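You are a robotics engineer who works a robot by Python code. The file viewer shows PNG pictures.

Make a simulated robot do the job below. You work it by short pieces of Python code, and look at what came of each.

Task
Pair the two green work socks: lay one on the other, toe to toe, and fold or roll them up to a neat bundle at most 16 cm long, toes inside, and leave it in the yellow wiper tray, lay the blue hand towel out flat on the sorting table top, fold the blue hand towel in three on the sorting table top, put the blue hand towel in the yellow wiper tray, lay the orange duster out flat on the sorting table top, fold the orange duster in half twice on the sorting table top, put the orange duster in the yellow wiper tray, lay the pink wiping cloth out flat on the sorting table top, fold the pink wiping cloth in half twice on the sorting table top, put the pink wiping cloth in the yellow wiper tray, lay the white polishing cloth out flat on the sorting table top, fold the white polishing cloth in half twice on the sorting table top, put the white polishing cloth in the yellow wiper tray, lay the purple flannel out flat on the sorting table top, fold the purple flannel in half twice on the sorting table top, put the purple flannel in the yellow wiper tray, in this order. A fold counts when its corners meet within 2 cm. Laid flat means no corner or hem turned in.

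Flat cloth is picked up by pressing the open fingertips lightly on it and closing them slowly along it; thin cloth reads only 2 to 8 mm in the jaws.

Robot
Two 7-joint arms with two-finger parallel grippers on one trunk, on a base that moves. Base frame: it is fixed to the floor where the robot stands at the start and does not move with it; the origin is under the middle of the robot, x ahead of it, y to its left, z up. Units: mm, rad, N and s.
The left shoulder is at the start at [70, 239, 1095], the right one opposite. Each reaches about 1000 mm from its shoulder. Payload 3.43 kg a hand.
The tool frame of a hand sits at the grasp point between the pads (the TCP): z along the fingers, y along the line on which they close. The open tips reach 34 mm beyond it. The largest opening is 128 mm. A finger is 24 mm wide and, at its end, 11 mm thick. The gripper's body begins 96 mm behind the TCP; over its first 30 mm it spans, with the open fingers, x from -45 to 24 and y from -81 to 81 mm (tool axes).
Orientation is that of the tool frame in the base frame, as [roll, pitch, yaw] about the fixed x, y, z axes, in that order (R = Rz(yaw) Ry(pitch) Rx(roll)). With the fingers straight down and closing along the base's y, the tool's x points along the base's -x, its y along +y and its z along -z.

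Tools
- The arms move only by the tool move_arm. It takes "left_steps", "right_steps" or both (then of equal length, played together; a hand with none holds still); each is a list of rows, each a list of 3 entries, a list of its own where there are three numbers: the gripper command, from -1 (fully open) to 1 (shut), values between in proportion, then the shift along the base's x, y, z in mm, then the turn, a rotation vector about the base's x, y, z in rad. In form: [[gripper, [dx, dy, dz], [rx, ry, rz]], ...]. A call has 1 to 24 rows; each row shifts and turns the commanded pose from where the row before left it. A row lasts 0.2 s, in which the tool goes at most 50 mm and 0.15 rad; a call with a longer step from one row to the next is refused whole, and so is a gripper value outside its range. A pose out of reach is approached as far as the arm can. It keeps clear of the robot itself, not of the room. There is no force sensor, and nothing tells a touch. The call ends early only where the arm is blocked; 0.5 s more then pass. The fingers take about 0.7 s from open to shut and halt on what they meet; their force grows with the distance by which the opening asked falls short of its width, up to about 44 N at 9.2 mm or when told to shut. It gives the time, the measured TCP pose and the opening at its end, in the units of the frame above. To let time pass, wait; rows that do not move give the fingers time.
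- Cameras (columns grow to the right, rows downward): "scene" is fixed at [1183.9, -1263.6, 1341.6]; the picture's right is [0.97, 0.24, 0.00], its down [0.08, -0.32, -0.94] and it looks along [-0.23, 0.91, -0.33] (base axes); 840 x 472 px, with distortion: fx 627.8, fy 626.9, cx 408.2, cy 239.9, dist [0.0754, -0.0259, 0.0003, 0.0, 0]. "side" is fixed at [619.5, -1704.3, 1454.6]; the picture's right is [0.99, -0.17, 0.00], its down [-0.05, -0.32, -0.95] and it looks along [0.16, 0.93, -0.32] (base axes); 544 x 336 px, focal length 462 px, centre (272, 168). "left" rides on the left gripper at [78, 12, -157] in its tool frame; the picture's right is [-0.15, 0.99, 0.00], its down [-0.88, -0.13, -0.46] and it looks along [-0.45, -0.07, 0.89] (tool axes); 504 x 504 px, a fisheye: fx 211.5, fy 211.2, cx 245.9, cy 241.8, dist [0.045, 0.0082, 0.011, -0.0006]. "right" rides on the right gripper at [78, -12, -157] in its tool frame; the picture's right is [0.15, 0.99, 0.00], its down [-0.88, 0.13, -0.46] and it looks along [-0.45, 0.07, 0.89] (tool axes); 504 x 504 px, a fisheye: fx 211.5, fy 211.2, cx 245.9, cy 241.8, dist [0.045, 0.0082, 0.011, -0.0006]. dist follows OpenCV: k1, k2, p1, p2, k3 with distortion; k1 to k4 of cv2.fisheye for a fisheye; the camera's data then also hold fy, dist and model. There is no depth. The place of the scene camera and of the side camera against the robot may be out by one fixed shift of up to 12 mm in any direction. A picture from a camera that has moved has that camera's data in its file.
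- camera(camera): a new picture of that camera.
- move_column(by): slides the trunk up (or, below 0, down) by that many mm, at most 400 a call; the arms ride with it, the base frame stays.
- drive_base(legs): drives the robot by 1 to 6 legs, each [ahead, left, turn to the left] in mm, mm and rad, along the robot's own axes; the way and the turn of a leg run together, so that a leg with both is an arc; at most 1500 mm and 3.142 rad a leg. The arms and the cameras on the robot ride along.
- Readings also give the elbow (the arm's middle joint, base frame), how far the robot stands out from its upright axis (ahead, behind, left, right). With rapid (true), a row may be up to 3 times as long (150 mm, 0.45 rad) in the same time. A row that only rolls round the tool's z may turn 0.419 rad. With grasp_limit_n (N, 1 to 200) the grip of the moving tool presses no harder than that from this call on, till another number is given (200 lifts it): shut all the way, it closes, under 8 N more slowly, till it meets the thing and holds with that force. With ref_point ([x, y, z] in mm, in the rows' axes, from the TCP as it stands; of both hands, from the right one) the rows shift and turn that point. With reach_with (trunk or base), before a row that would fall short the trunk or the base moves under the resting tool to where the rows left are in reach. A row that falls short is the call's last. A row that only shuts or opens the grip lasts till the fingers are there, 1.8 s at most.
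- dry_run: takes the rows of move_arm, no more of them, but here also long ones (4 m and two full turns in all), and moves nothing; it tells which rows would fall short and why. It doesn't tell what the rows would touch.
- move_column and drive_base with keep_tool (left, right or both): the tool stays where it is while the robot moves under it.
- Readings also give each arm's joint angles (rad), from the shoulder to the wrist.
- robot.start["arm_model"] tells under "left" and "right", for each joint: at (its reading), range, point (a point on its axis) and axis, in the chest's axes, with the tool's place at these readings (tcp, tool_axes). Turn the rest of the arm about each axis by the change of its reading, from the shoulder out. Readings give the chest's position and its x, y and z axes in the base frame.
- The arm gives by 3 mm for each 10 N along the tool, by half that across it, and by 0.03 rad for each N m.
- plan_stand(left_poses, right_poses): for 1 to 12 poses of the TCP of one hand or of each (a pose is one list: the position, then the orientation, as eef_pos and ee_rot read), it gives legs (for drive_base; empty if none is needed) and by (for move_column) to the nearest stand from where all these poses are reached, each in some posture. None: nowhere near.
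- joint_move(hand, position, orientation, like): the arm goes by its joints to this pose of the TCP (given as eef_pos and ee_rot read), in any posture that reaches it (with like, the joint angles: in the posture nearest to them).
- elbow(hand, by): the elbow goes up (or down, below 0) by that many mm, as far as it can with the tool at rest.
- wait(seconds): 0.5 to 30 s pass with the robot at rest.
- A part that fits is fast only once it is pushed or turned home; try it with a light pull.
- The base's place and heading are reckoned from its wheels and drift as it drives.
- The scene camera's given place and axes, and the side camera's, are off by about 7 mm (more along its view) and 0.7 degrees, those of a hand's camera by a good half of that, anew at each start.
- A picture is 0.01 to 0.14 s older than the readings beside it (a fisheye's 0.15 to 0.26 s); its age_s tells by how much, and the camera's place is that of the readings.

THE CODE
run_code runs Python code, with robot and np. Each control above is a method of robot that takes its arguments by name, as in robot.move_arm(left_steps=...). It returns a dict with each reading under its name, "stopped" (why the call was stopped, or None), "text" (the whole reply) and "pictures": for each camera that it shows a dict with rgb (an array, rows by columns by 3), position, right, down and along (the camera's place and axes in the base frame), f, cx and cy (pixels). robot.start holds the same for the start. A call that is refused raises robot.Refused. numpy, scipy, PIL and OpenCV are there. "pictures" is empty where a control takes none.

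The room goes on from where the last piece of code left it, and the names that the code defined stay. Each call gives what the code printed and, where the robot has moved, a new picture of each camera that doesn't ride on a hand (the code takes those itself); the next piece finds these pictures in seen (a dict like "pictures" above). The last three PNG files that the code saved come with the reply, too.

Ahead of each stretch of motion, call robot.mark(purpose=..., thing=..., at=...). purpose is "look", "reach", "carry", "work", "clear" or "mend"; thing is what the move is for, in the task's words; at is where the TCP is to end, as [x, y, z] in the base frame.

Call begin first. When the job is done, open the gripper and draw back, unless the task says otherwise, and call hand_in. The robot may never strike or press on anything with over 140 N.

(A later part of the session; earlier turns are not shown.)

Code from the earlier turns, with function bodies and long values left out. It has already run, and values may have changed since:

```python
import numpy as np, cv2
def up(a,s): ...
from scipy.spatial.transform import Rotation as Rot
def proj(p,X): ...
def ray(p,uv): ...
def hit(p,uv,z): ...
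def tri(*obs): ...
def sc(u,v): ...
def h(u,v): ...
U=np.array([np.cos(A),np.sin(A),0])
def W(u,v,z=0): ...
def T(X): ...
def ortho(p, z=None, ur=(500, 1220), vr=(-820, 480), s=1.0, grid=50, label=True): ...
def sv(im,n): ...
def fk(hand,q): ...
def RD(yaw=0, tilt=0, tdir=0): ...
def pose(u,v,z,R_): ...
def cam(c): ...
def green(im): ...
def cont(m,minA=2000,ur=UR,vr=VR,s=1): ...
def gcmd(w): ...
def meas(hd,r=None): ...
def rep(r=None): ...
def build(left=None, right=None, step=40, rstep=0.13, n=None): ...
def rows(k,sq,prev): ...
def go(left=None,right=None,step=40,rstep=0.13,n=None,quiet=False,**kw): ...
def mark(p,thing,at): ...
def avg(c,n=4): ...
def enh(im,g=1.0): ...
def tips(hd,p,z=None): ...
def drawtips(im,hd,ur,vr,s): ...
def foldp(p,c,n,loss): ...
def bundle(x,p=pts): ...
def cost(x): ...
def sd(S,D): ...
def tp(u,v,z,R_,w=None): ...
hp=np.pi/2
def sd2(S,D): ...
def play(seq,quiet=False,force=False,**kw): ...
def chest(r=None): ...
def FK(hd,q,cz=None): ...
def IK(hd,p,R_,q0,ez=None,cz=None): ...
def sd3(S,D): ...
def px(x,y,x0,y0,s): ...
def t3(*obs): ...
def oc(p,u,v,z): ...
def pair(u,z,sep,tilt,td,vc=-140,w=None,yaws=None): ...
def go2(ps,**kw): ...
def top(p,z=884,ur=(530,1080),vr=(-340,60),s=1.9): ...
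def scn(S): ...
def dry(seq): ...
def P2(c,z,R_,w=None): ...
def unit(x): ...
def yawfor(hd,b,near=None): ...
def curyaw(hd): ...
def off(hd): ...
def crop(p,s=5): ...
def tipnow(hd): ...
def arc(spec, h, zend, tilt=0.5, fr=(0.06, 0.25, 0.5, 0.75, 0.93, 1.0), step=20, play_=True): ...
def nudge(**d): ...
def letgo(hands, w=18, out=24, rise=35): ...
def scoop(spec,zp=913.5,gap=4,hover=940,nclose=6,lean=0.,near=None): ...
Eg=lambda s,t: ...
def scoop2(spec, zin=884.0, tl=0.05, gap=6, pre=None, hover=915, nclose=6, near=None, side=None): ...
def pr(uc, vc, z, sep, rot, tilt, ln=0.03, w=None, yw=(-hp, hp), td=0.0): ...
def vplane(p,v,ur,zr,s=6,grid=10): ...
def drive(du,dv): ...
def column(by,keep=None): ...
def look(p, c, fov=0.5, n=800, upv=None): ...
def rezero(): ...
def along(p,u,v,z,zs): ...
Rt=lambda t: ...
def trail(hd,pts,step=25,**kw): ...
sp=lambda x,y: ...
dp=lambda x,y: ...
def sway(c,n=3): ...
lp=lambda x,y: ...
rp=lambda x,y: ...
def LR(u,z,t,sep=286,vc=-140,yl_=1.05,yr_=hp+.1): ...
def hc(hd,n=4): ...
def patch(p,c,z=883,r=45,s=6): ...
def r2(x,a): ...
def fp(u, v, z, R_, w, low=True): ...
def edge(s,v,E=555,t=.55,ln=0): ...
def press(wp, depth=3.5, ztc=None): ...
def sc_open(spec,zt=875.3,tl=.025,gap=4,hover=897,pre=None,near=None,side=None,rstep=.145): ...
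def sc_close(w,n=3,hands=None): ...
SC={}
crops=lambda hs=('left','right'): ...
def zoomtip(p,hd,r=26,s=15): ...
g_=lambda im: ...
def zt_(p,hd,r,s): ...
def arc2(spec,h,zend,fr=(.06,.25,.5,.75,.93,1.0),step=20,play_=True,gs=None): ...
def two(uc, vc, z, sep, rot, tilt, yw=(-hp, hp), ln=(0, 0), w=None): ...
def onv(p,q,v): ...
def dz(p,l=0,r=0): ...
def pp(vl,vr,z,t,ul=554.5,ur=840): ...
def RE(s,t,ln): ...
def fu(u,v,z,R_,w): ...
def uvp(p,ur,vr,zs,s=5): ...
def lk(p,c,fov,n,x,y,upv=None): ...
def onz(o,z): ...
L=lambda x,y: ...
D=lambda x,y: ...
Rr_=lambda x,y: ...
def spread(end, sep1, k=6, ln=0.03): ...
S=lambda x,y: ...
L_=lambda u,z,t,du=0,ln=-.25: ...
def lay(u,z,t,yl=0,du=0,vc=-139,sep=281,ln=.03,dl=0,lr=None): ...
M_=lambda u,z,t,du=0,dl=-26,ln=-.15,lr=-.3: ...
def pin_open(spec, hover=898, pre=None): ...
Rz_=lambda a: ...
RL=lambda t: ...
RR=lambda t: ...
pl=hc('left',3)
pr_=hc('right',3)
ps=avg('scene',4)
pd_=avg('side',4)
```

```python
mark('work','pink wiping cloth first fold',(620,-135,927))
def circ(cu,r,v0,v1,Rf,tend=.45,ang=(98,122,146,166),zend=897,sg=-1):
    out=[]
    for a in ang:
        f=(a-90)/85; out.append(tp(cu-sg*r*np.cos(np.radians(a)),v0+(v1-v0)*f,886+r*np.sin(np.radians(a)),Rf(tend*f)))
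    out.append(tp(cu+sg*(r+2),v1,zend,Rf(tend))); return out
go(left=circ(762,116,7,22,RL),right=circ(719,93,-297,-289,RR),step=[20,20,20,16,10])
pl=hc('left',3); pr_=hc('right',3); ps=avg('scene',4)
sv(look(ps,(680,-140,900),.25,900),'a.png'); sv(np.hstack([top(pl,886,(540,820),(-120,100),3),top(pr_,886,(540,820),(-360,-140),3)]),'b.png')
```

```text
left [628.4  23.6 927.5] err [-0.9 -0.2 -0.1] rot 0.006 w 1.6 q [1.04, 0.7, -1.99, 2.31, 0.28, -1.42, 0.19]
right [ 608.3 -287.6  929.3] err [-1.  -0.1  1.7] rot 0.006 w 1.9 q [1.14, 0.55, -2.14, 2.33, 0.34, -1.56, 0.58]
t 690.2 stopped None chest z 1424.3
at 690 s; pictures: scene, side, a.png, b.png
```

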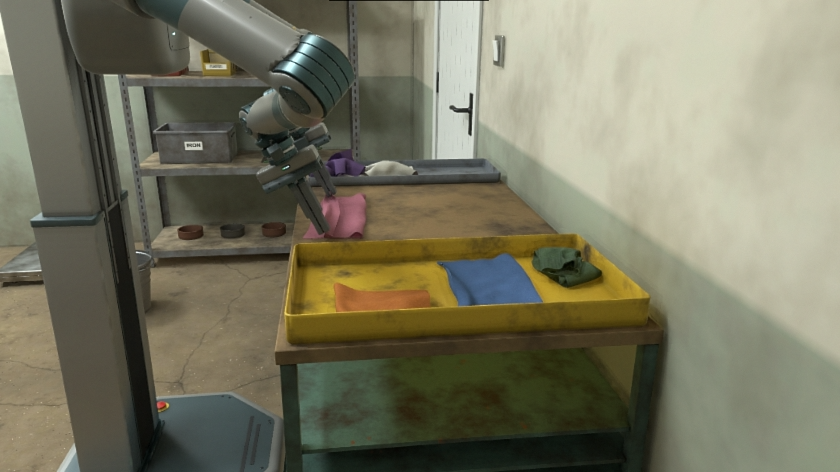

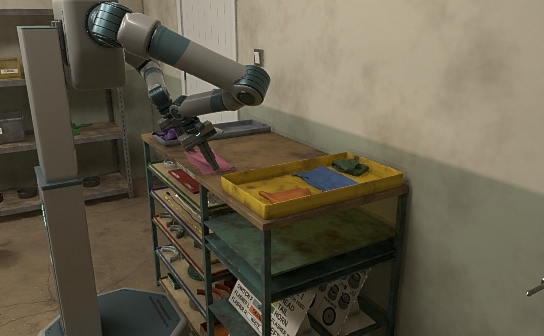

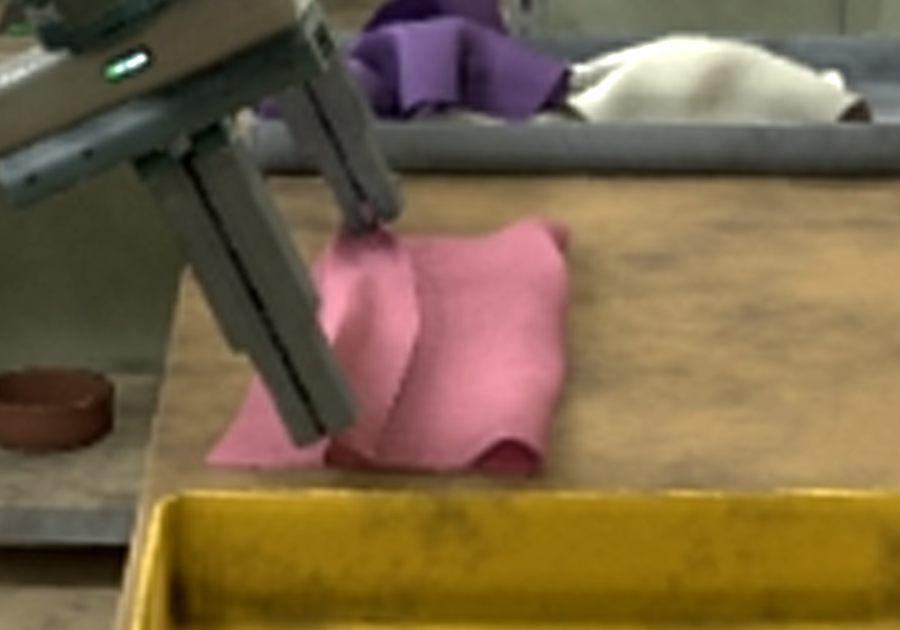

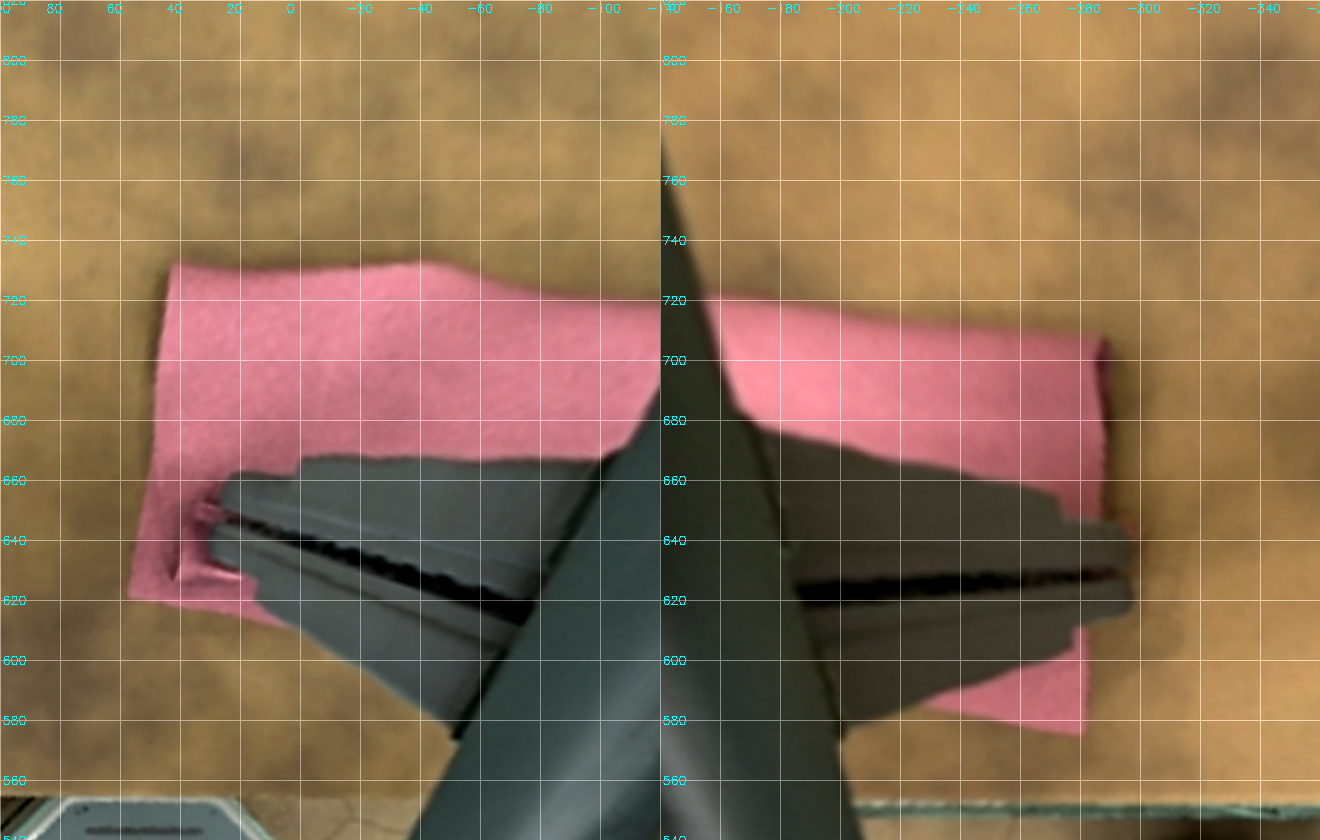

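```python
mark('mend','pink wiping cloth first fold',(620,-135,927))
go(left=[tp(660,20,930,RL(.38)),tp(715,13,1000,RL(.15)),tp(770,7,1018,RL(0)),tp(800,4,995,RL(0))],right=[tp(637,-290,925,RR(.38)),tp(678,-293,968,RR(.15)),tp(725,-297,982,RR(0)),tp(750,-299,962,RR(0))],step=[20,26,24,16],quiet=True)
def tri_(e,v0,x0,Rf,tend=.45,fs=(0,.3,.6,.85,1.),zend=895,k=.86):
    return [tp(x0+(e[0]-x0)*f,v0+(e[1]-v0)*f,zend+k*abs(x0-e[0])*(1-f),Rf(tend*(.15+.85*f))) for f in fs]
go(left=tri_((644,22),7,764,RL),right=tri_((623,-288),-297,721,RR),step=[16,18,18,16,10])
pl=hc('left',3); pr_=hc('right',3); ps=avg('scene',4)
sv(look(ps,(680,-140,900),.25,900),'a.png'); sv(np.hstack([top(pl,886,(540,820),(-120,100),3),top(pr_,886,(540,820),(-360,-140),3)]),'b.png')
```

```text
left [627.5  24.9 924.8] err [-1.8  1.1 -0.8] rot 0.005 w 1.6 q [1.04, 0.7, -2.0, 2.29, 0.27, -1.4, 0.19]
right [ 605.5 -286.7  928.1] err [-2.7 -0.2  2.5] rot 0.008 w 1.9 q [1.13, 0.54, -2.15, 2.31, 0.33, -1.56, 0.59]
t 697.6 stopped None chest z 1429.6
at 698 s; pictures: scene, side, a.png, b.png
```

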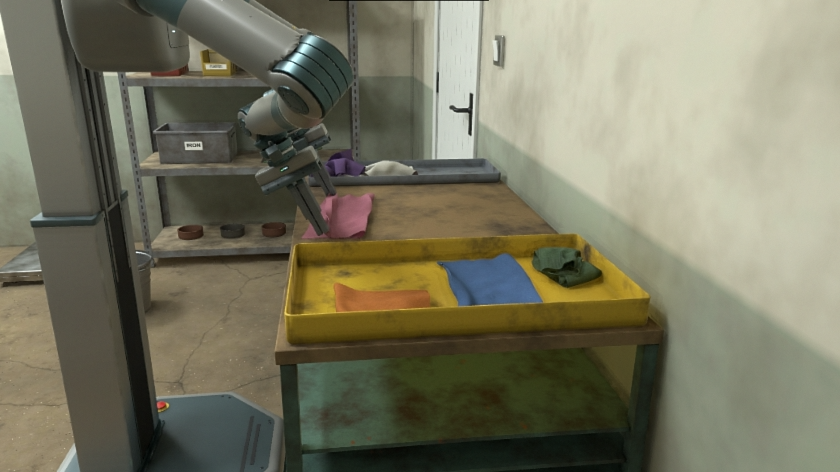

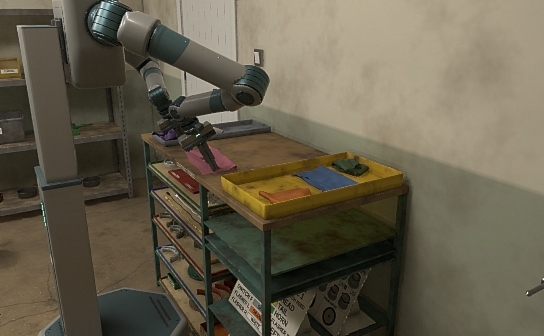

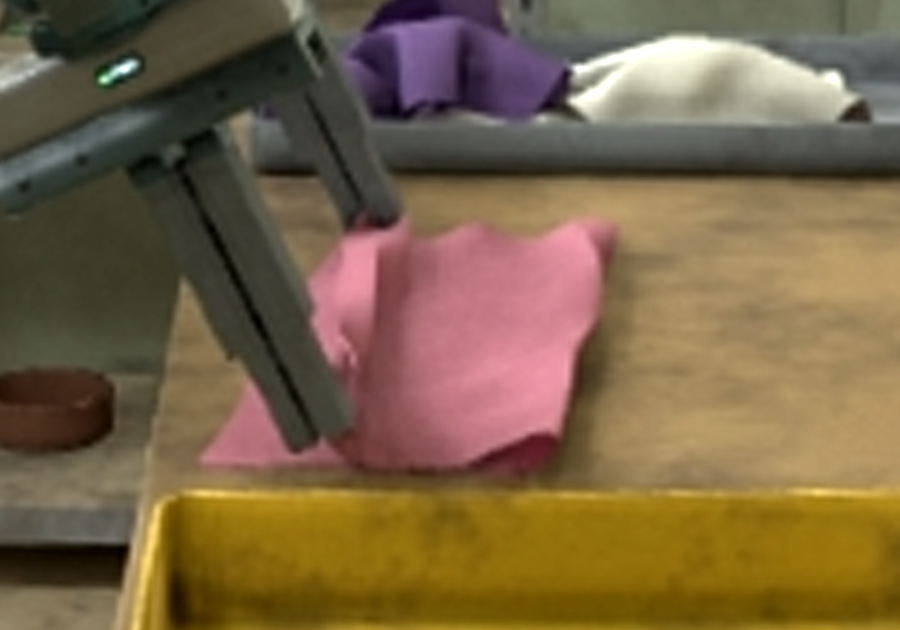

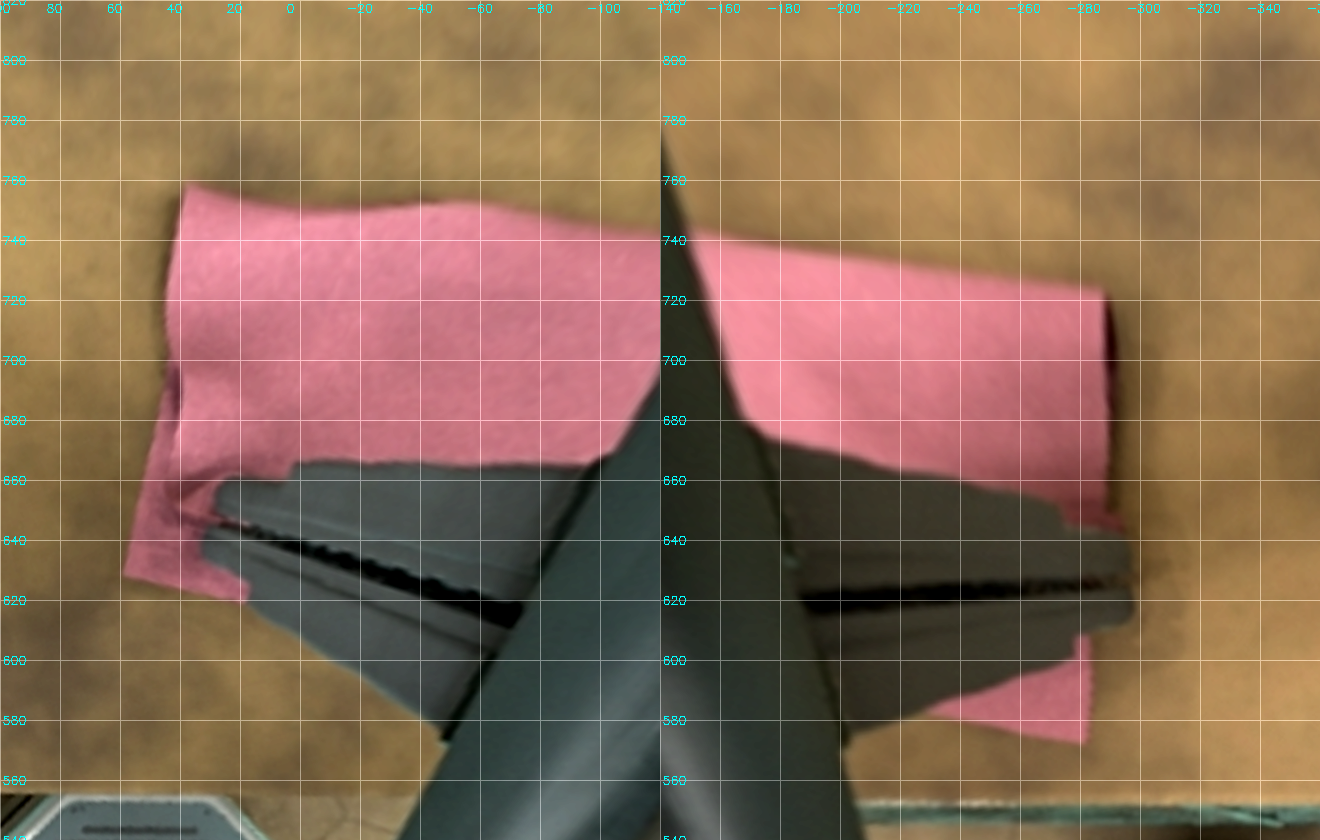

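```python
mark('clear','pink wiping cloth',(560,-135,955))
go(left=[fp(648,23,894,RL(.45),0),fp(648,23,893,RL(.45),18),fp(622,26,894,RL(.42),18),fp(600,29,905,RL(.38),22),fp(594,29,925,RL(.35),30)],
   right=[fp(622,-288,894,RR(.45),0),fp(620,-288,892,RR(.45),18),fp(585,-285,892,RR(.42),18),fp(556,-283,897,RR(.38),22),fp(556,-283,922,RR(.35),30)],step=[8,10,12,14,20],n=[1,2,0,0,0],quiet=True)
pl=hc('left',3); pr_=hc('right',3); ps=avg('scene',4)
sv(look(ps,(680,-140,900),.25,900),'a.png'); sv(np.hstack([top(pl,886,(540,820),(-120,100),3),top(pr_,886,(540,820),(-360,-140),3)]),'b.png')
```

```text
at 700 s; pictures: scene, side, a.png, b.png
```

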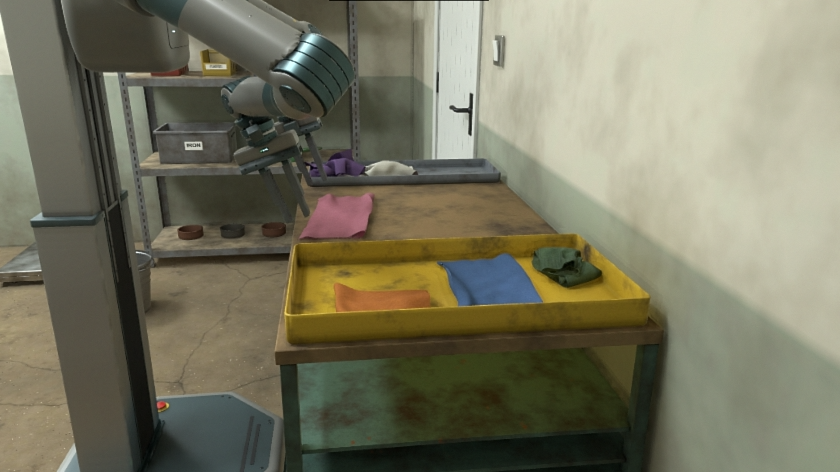

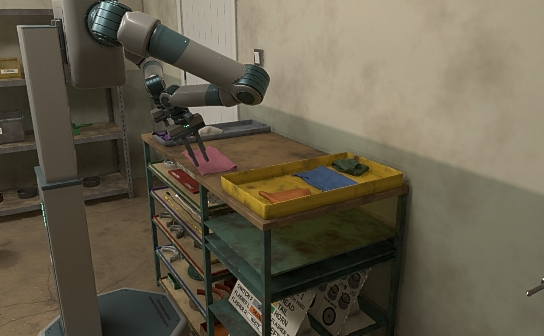

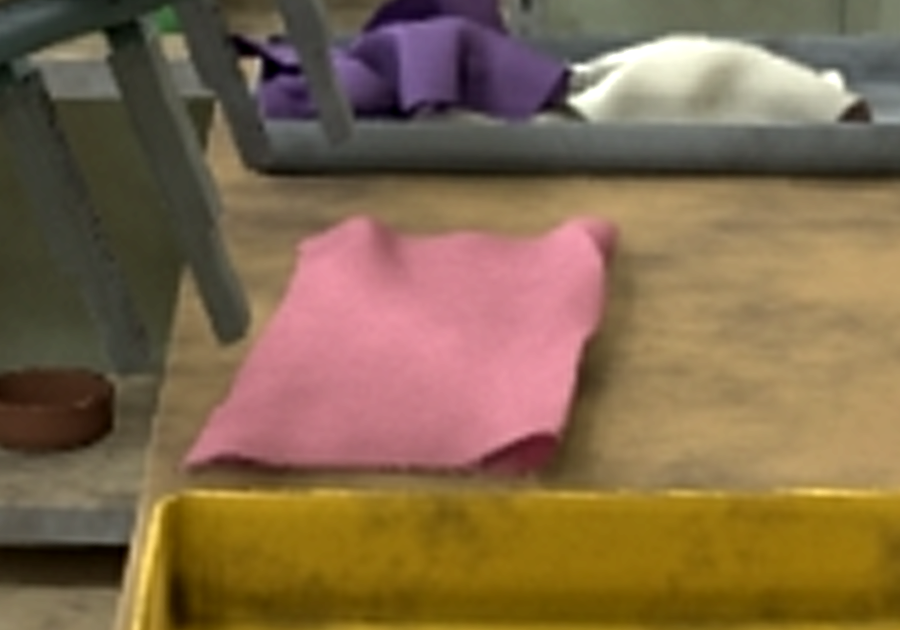

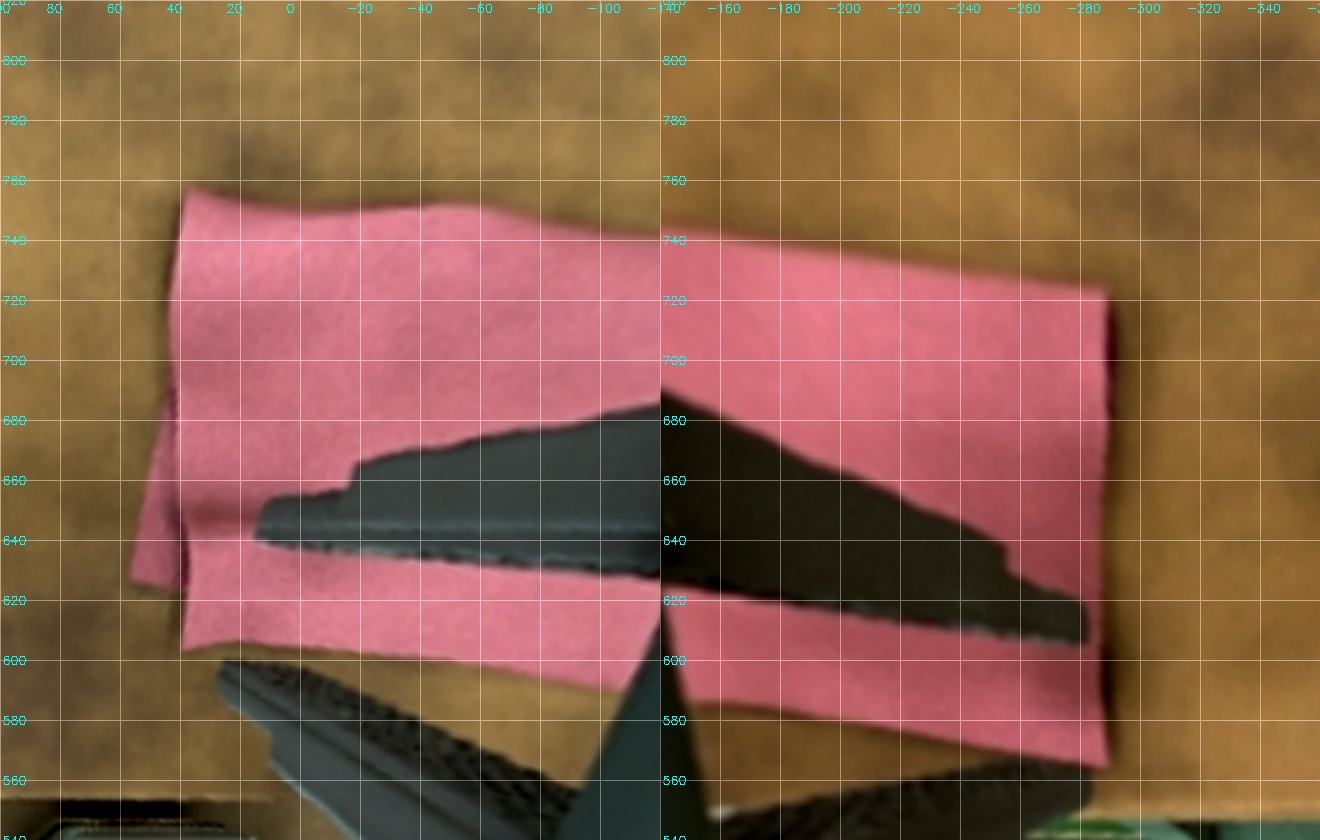

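```python
mark('reach','pink wiping cloth crease',(725,-128,920))
go(left=[tp(680,22,935,RL(.15),40),tp(737,18,908,RL(0),44)],right=[tp(640,-280,935,RR(.15),36),tp(710,-274,908,RR(0),38)],step=30,quiet=True)
pl=hc('left',4); pr_=hc('right',4); ps=avg('scene',6)
sv(np.hstack([patch(pl,(735,10),890),patch(pr_,(710,-270),890)]),'a.png'); rep()
sv(np.vstack([vplane(ps,35,(660,800),(870,920),7),vplane(ps,-289,(660,800),(870,920),7)]),'b.png')
```

```text
left [736.  18. 940.] err [-1. -0. -2.] rot 0.002 w 44.5 q [1.28, 0.59, -1.88, 1.84, 1.19, -1.2, -0.33]
right [ 707.4 -276.3  944.7] err [-2.6 -2.3  2.7] rot 0.008 w 38.7 q [1.33, 0.55, -1.96, 1.91, 1.17, -1.16, 0.01]
t 702.9 stopped None chest z 1427.5
at 703 s; pictures: scene, side, a.png, b.png
```

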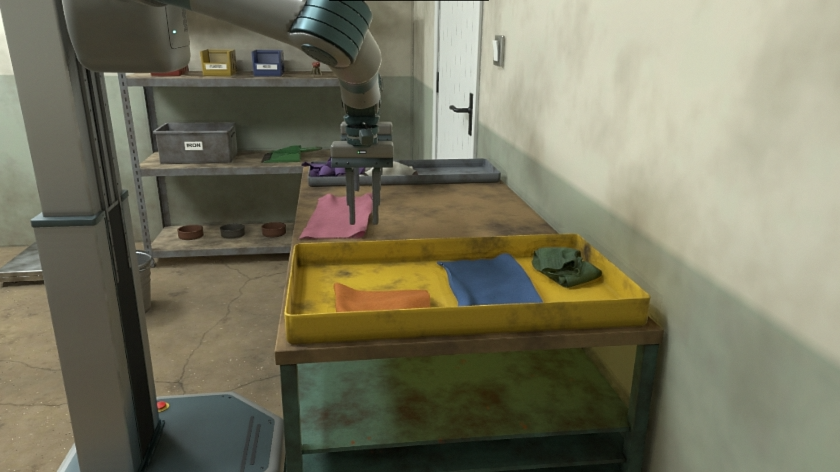

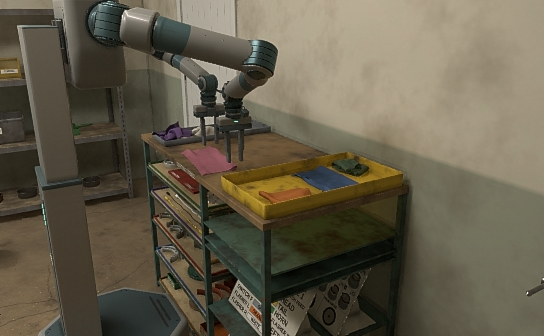

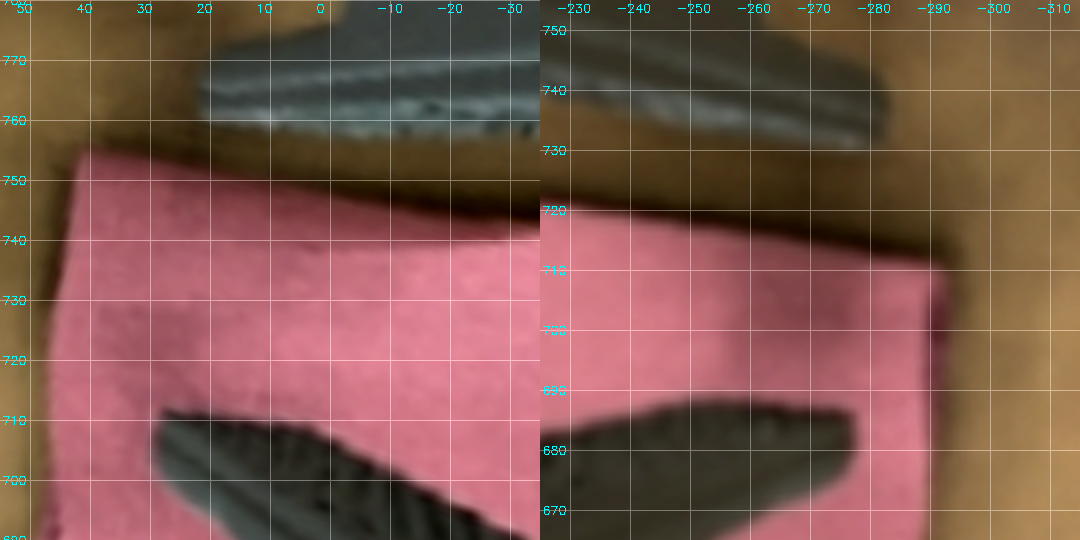

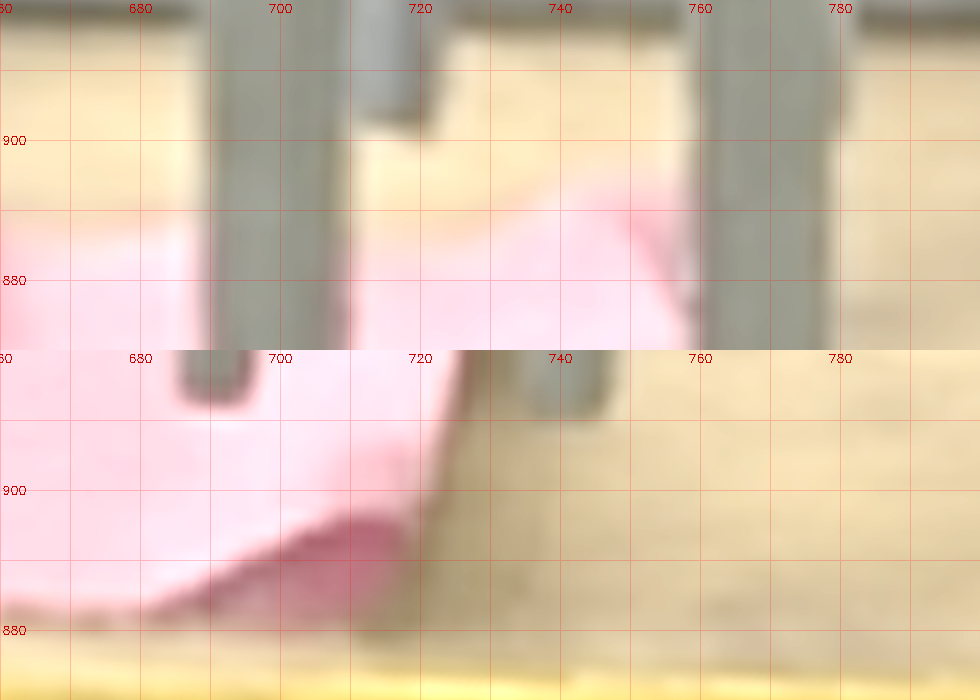

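```python
go(left=[tp(737.5,27,895,RL(0),41),tp(737.5,27,886,RL(0),41)],right=[tp(705.5,-277,892,RR(0),32),tp(705.5,-277,879,RR(0),32)],step=[12,7],quiet=True)
print(meas('left')[0],meas('right')[0]); a=crops()
go(left=[tp(747,26,886,RL(0),18)],right=[tp(698,-276,879,RR(0),14)],n=[4],quiet=True); b=crops()
print(meas('left')[0],meas('right')[0])
sv(np.vstack([a,b]),'a.png')
pl=hc('left',3); sv(top(pl,886,(580,790),(-60,90),4),'b.png')
```

```text
[737.70541638  27.6262311  918.1       ] [ 704.71033876 -277.57582469  916.2       ]
[746.06217822  25.662935   918.7       ] [ 697.51330926 -276.4928813   915.4       ]
at 706 s; pictures: scene, side, a.png, b.png
```

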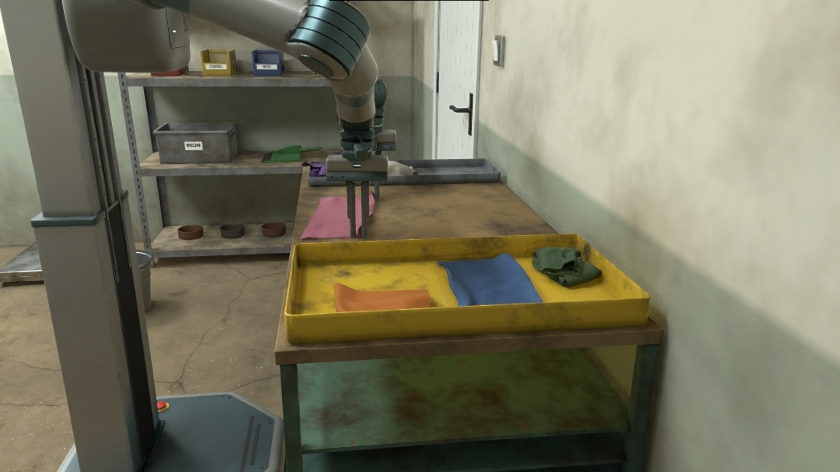

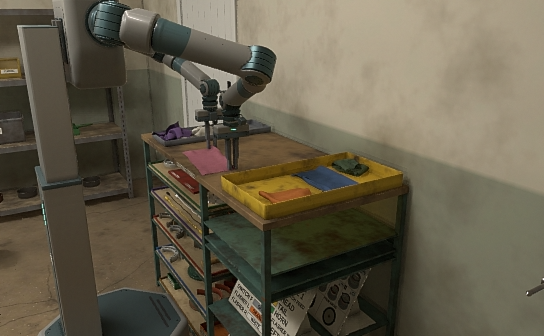

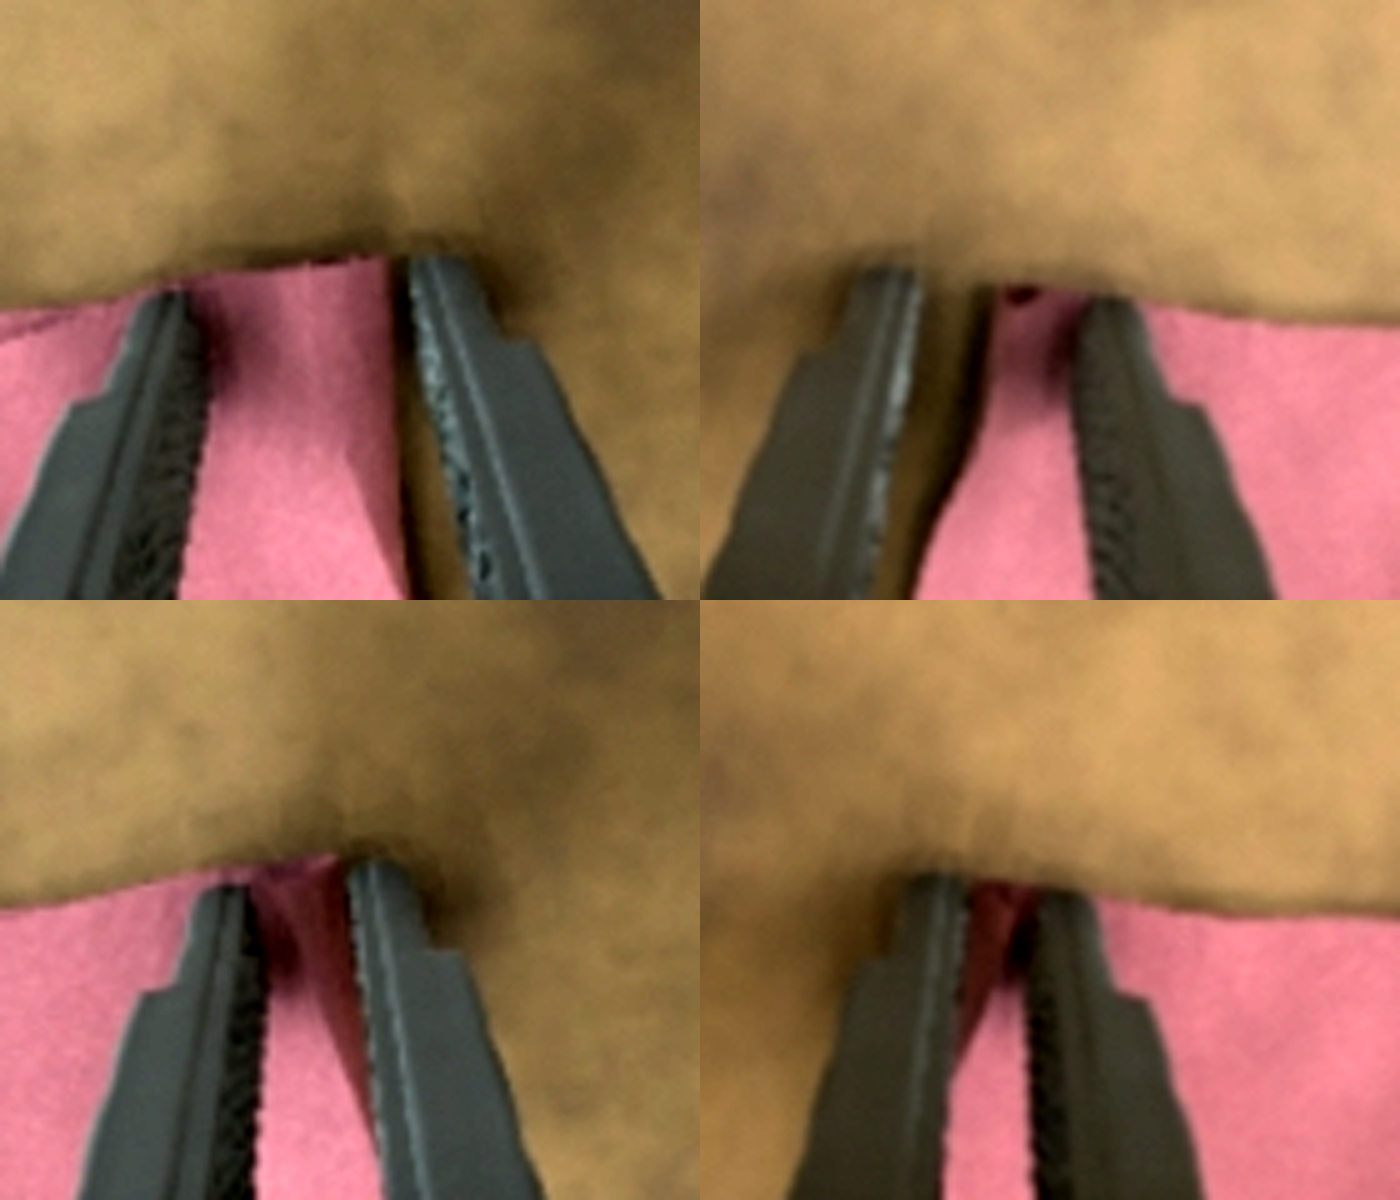

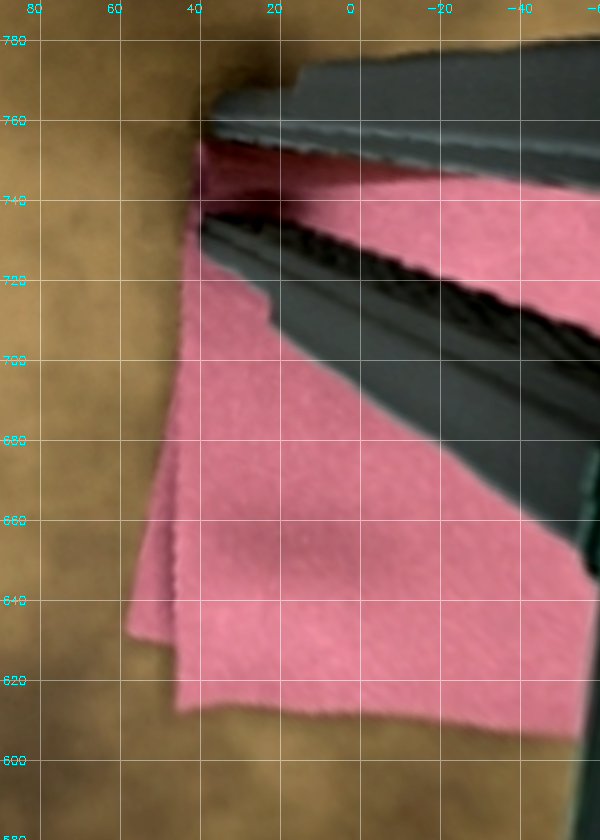

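```python
go(left=[tp(756,25,886.5,RL(0),0)],right=[tp(693,-275.5,880,RR(0),0)],n=[4])
pl=hc('left',3); pr_=hc('right',3)
sv(np.hstack([top(pl,886,(560,790),(-60,90),4),top(pr_,886,(530,760),(-330,-180),4)]),'b.png')
```

```text
left [755.5  24.3 921.7] err [-0.5 -0.7  1.2] rot 0.006 w 1.9 q [1.26, 0.58, -1.88, 1.74, 1.2, -1.16, -0.41]
right [ 691.1 -274.8  915.4] err [-1.9  0.7  1.4] rot 0.007 w 2.3 q [1.28, 0.54, -1.99, 1.9, 1.12, -1.14, 0.04]
t 707.6 stopped None chest z 1428.6
at 708 s; pictures: scene, side, b.png
```

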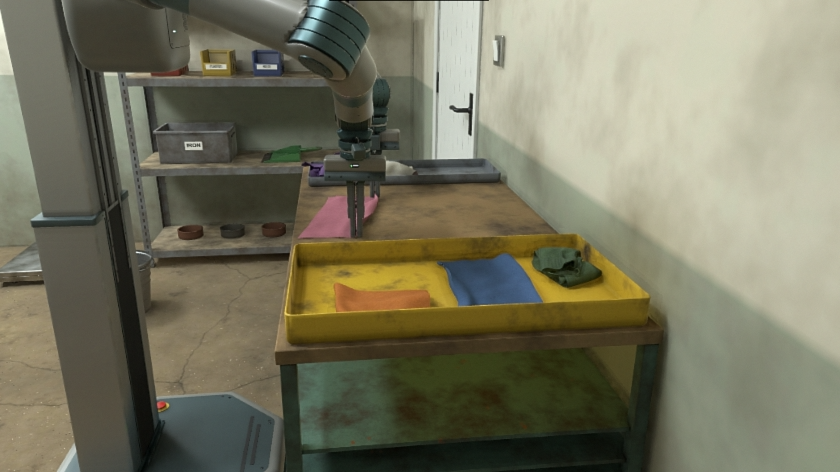

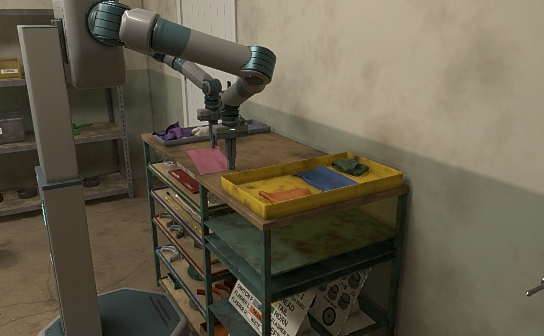

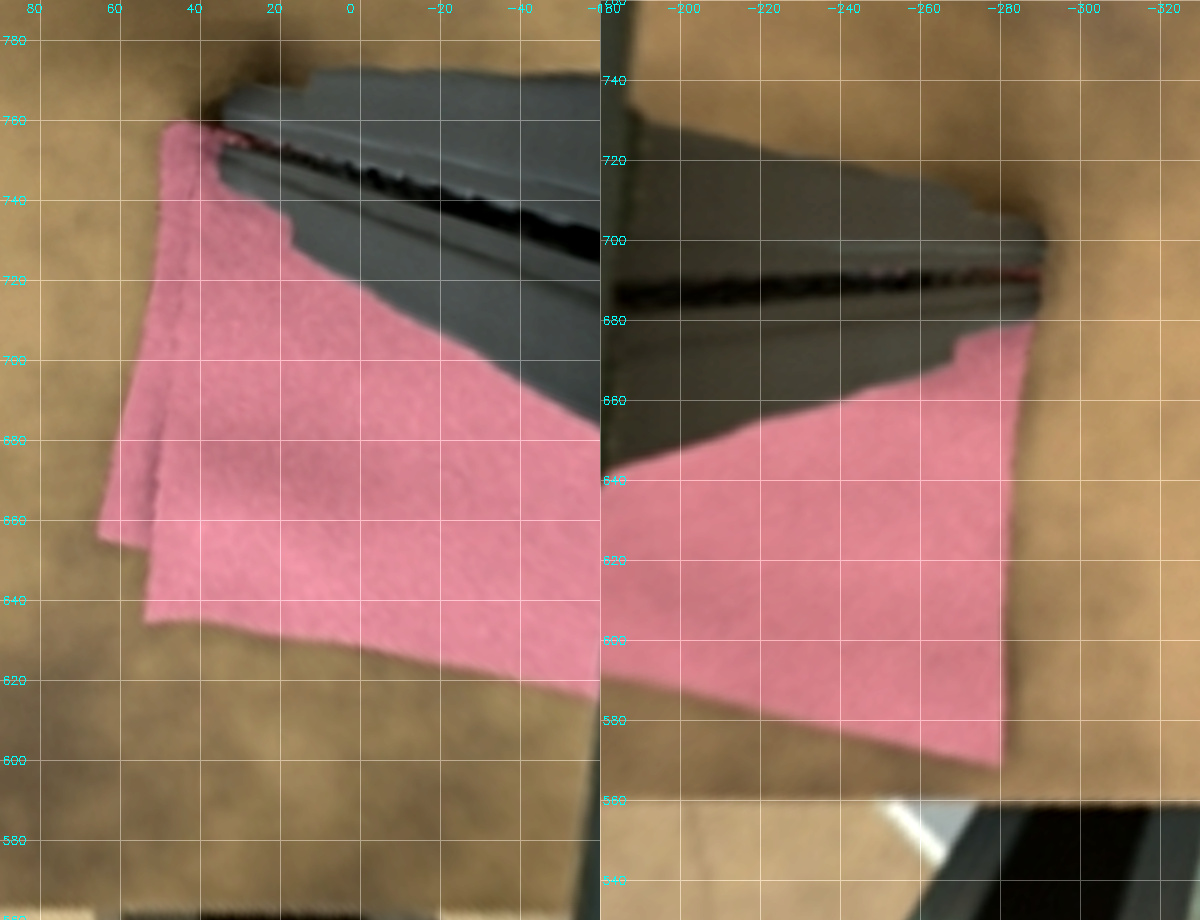

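```python
mark('work','pink wiping cloth turned for second fold',(737,-90,1075))
def tw(uc,vc,z,sep,rot,tilt,ln=0.,yw=(-hp+.09,hp+.11)): return two(uc,vc,z,sep,rot,tilt,yw=yw,ln=(ln,ln))
r0=-np.arctan2(63,300.5)
seq=[tw(715,-124,905,306,r0,0),tw(690,-120,960,306,r0,0,yw=(-hp+.06,hp+.08)),tw(690,-115,1030,306,r0+.15,0,yw=(-hp,hp))]+[tw(700+37*f,-110+30*f,1045,306,r0+.15+(hp-r0-.15)*f,0,yw=(-hp,hp)) for f in (.2,.4,.6,.8,1.)]
for s_ in seq: print(s_[0][0].round(),s_[1][0].round())
go2(seq,step=[12,22,26,26,26,26,26,22],rstep=.12)
pl=hc('left',2); pr_=hc('right',2); ps=avg('scene',3); pd_=avg('side',3)
sv(np.hstack([look(ps,(737,-80,990),.3,700),look(pd_,(737,-80,990),.25,700)]),'a.png'); sv(np.hstack([enh(up(pl['rgb'][130:270,175:315],5)),enh(up(pr_['rgb'][130:270,175:315],5))]),'b.png')
```

```text
[746.  26. 939.] [ 684. -274.  939.]
[721.  30. 994.] [ 659. -270.  994.]
[ 699.   38. 1064.] [ 681. -268. 1064.]
[ 667.   44. 1079.] [ 748. -252. 1079.]
[ 629.   29. 1079.] [ 800. -225. 1079.]
[6.000e+02 1.000e+00 1.079e+03] [ 844. -185. 1079.]
[ 585.  -37. 1079.] [ 875. -135. 1079.]
[ 584.  -80. 1079.] [ 890.  -80. 1079.]
left [ 583.8  -79.6 1078.7] err [-0.2  0.4 -0.3] rot 0.008 w 1.9 q [1.27, 0.42, -1.64, 2.35, 1.24, -1.63, 1.92]
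right [ 889.5  -81.  1080.8] err [-0.5 -1.   1.8] rot 0.010 w 2.3 q [1.51, 0.03, -1.79, 1.14, 1.61, -1.34, -2.03]
t 713.6 stopped None chest z 1428.3
at 714 s; pictures: scene, side, a.png, b.png
```

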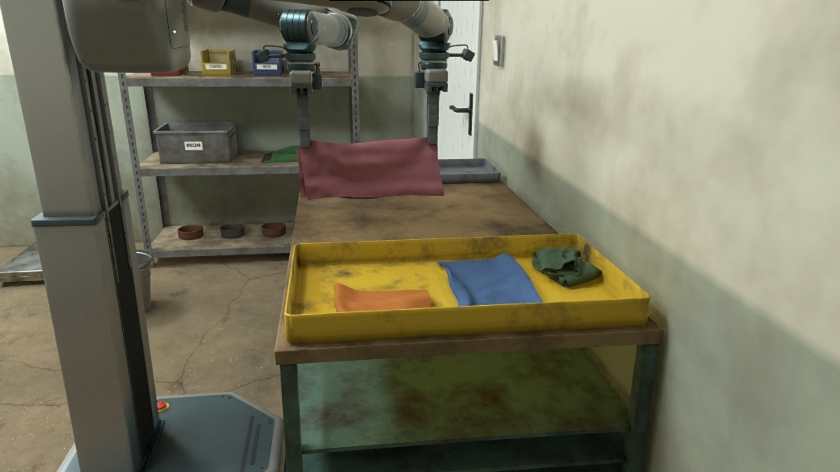

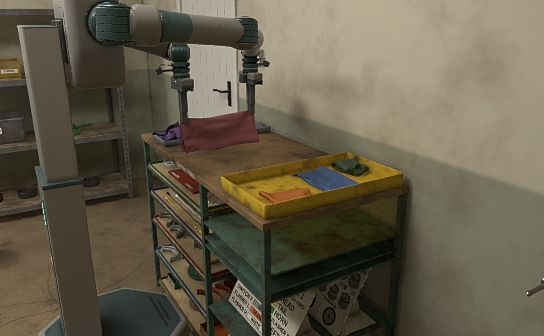

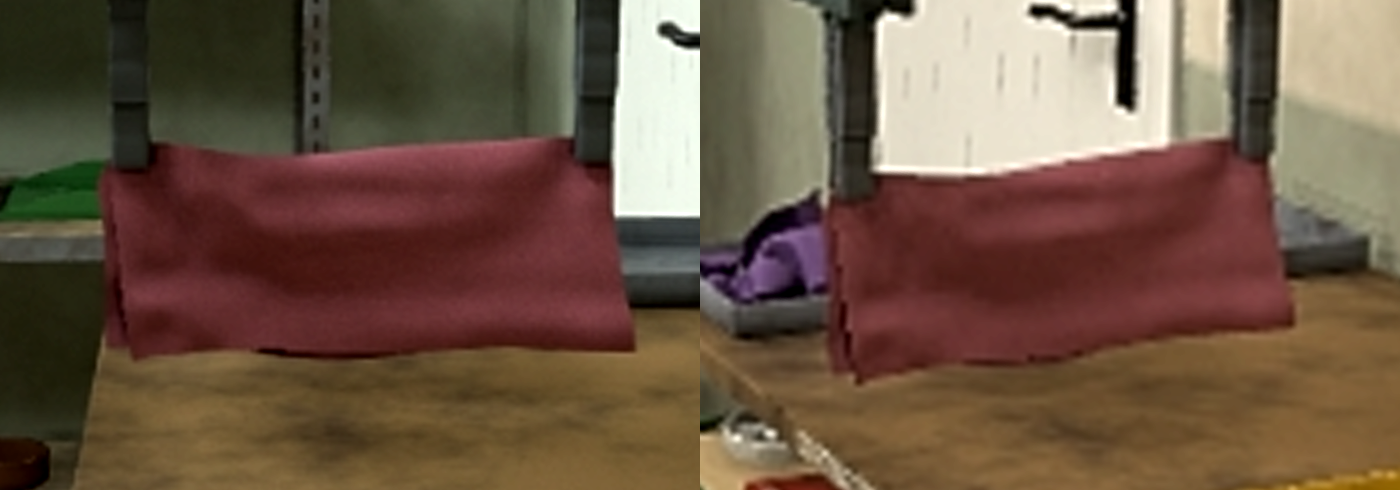

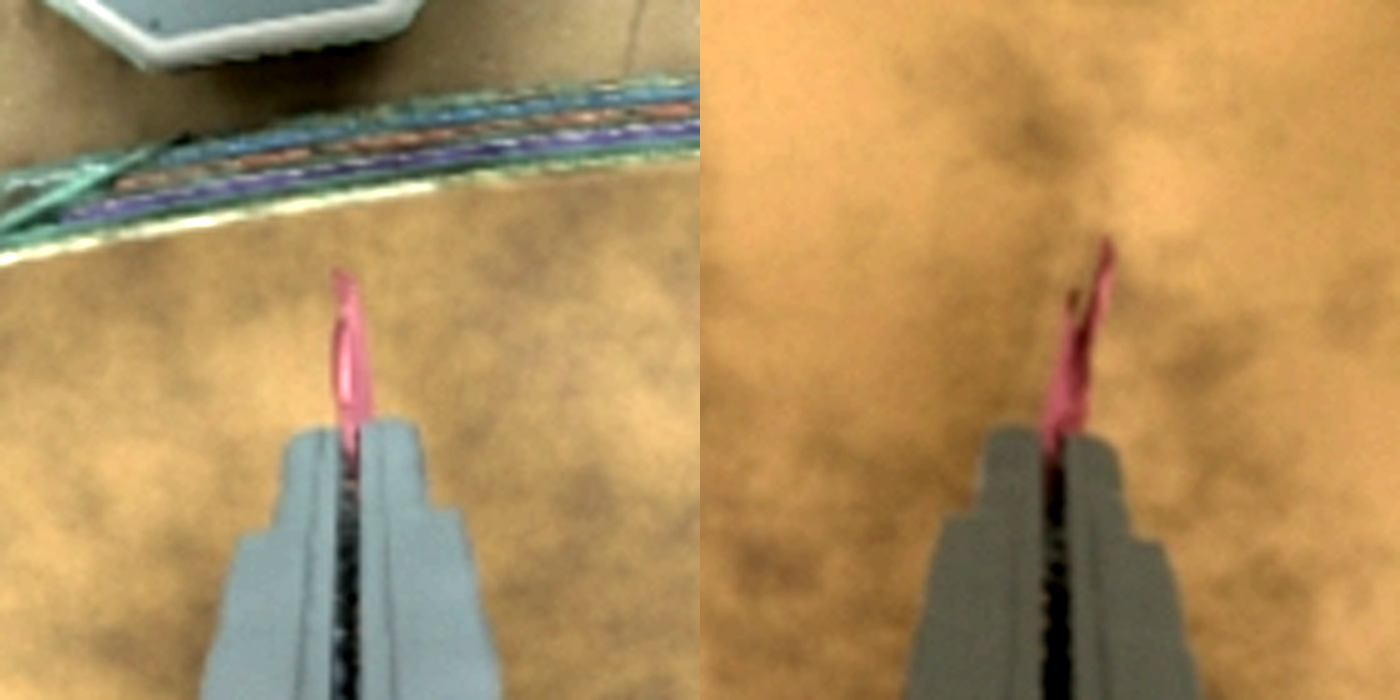

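```python
pl=hc('left',5); pr_=hc('right',5); ps=avg('scene',8); pd_=avg('side',8)
c1=(580,-80,935); c2=(905,-80,935)
sv(np.vstack([np.hstack([look(ps,c1,.08,600),look(pl,c1,.3,600,upv=U)]),np.hstack([look(ps,c2,.08,600),look(pr_,c2,.3,600,upv=U)])]),'a.png')
print(T(pl['position']),T(pr_['position']))
```

```text
[ 505.12818266  -67.58688684 1236.80399999] [ 970.079109    -73.34372252 1238.37900013]
at 714 s; pictures: a.png
```

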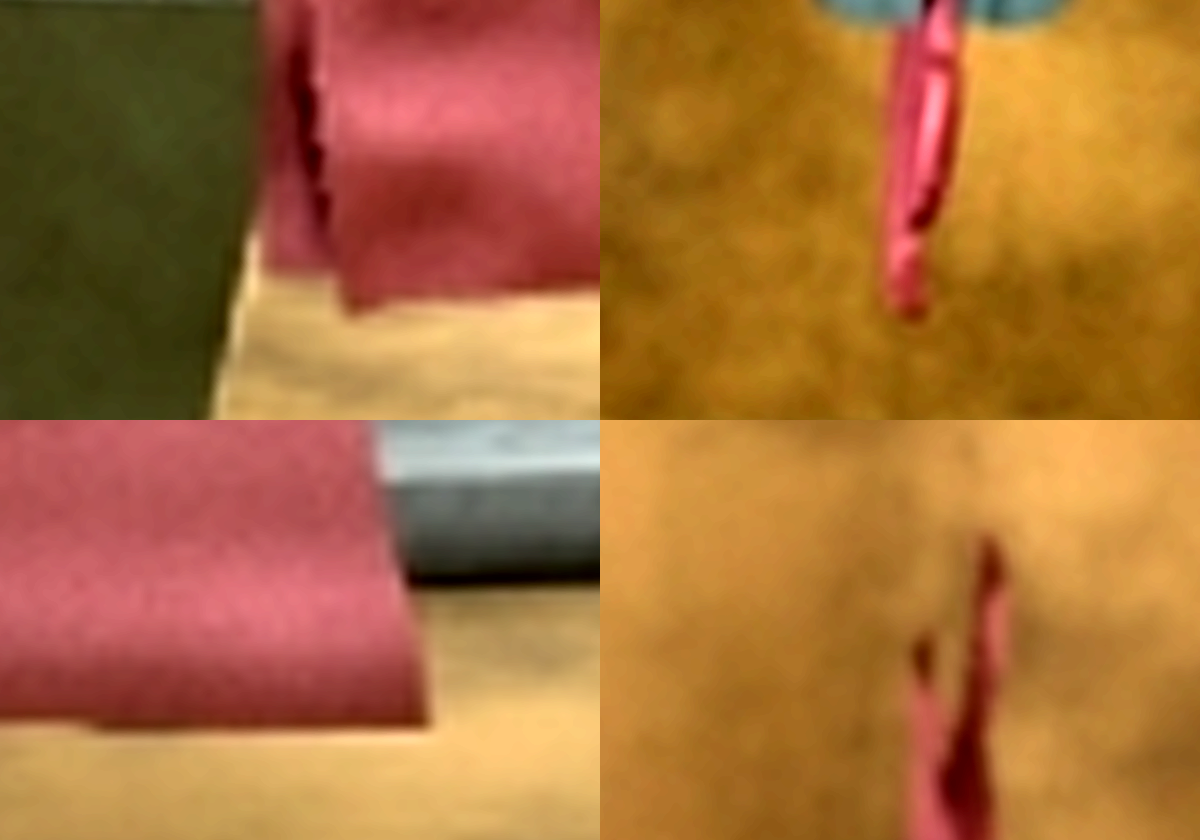

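```python
mark('work','pink wiping cloth turned for second fold',(742,-140,926))
Q=lambda v,z,t,ln=0.:two(744,v,z,308,hp,t,ln=(ln,ln))
seq=[Q(-110,1043,0),Q(-250,1036,0),Q(-280,1030,0),Q(-284,1024,0),Q(-268,1006,0),Q(-238,982,-.08),Q(-200,945,-.2),Q(-170,912,-.32),Q(-154,895,-.36)]
go2(seq,step=[14,28,12,4,12,16,18,16,12])
pl=hc('left',3); pr_=hc('right',3); ps=avg('scene',4)
sv(look(ps,(740,-220,890),.33,900),'a.png'); sv(np.hstack([top(pl,886,(530,750),(-330,-110),3),top(pr_,886,(720,940),(-330,-110),3)]),'b.png')
```

```text
left [ 589.8 -141.8  925. ] err [-0.2  0.2 -1.8] rot 0.007 w 1.9 q [0.98, 0.49, -1.76, 2.1, 0.82, -1.11, 1.72]
right [ 897.6 -143.   927.4] err [-0.4 -0.9  0.6] rot 0.007 w 2.3 q [1.28, -0.17, -1.98, 0.68, 1.43, -1.41, -2.18]
t 721.8 stopped None chest z 1427.8
at 722 s; pictures: scene, side, a.png, b.png
```

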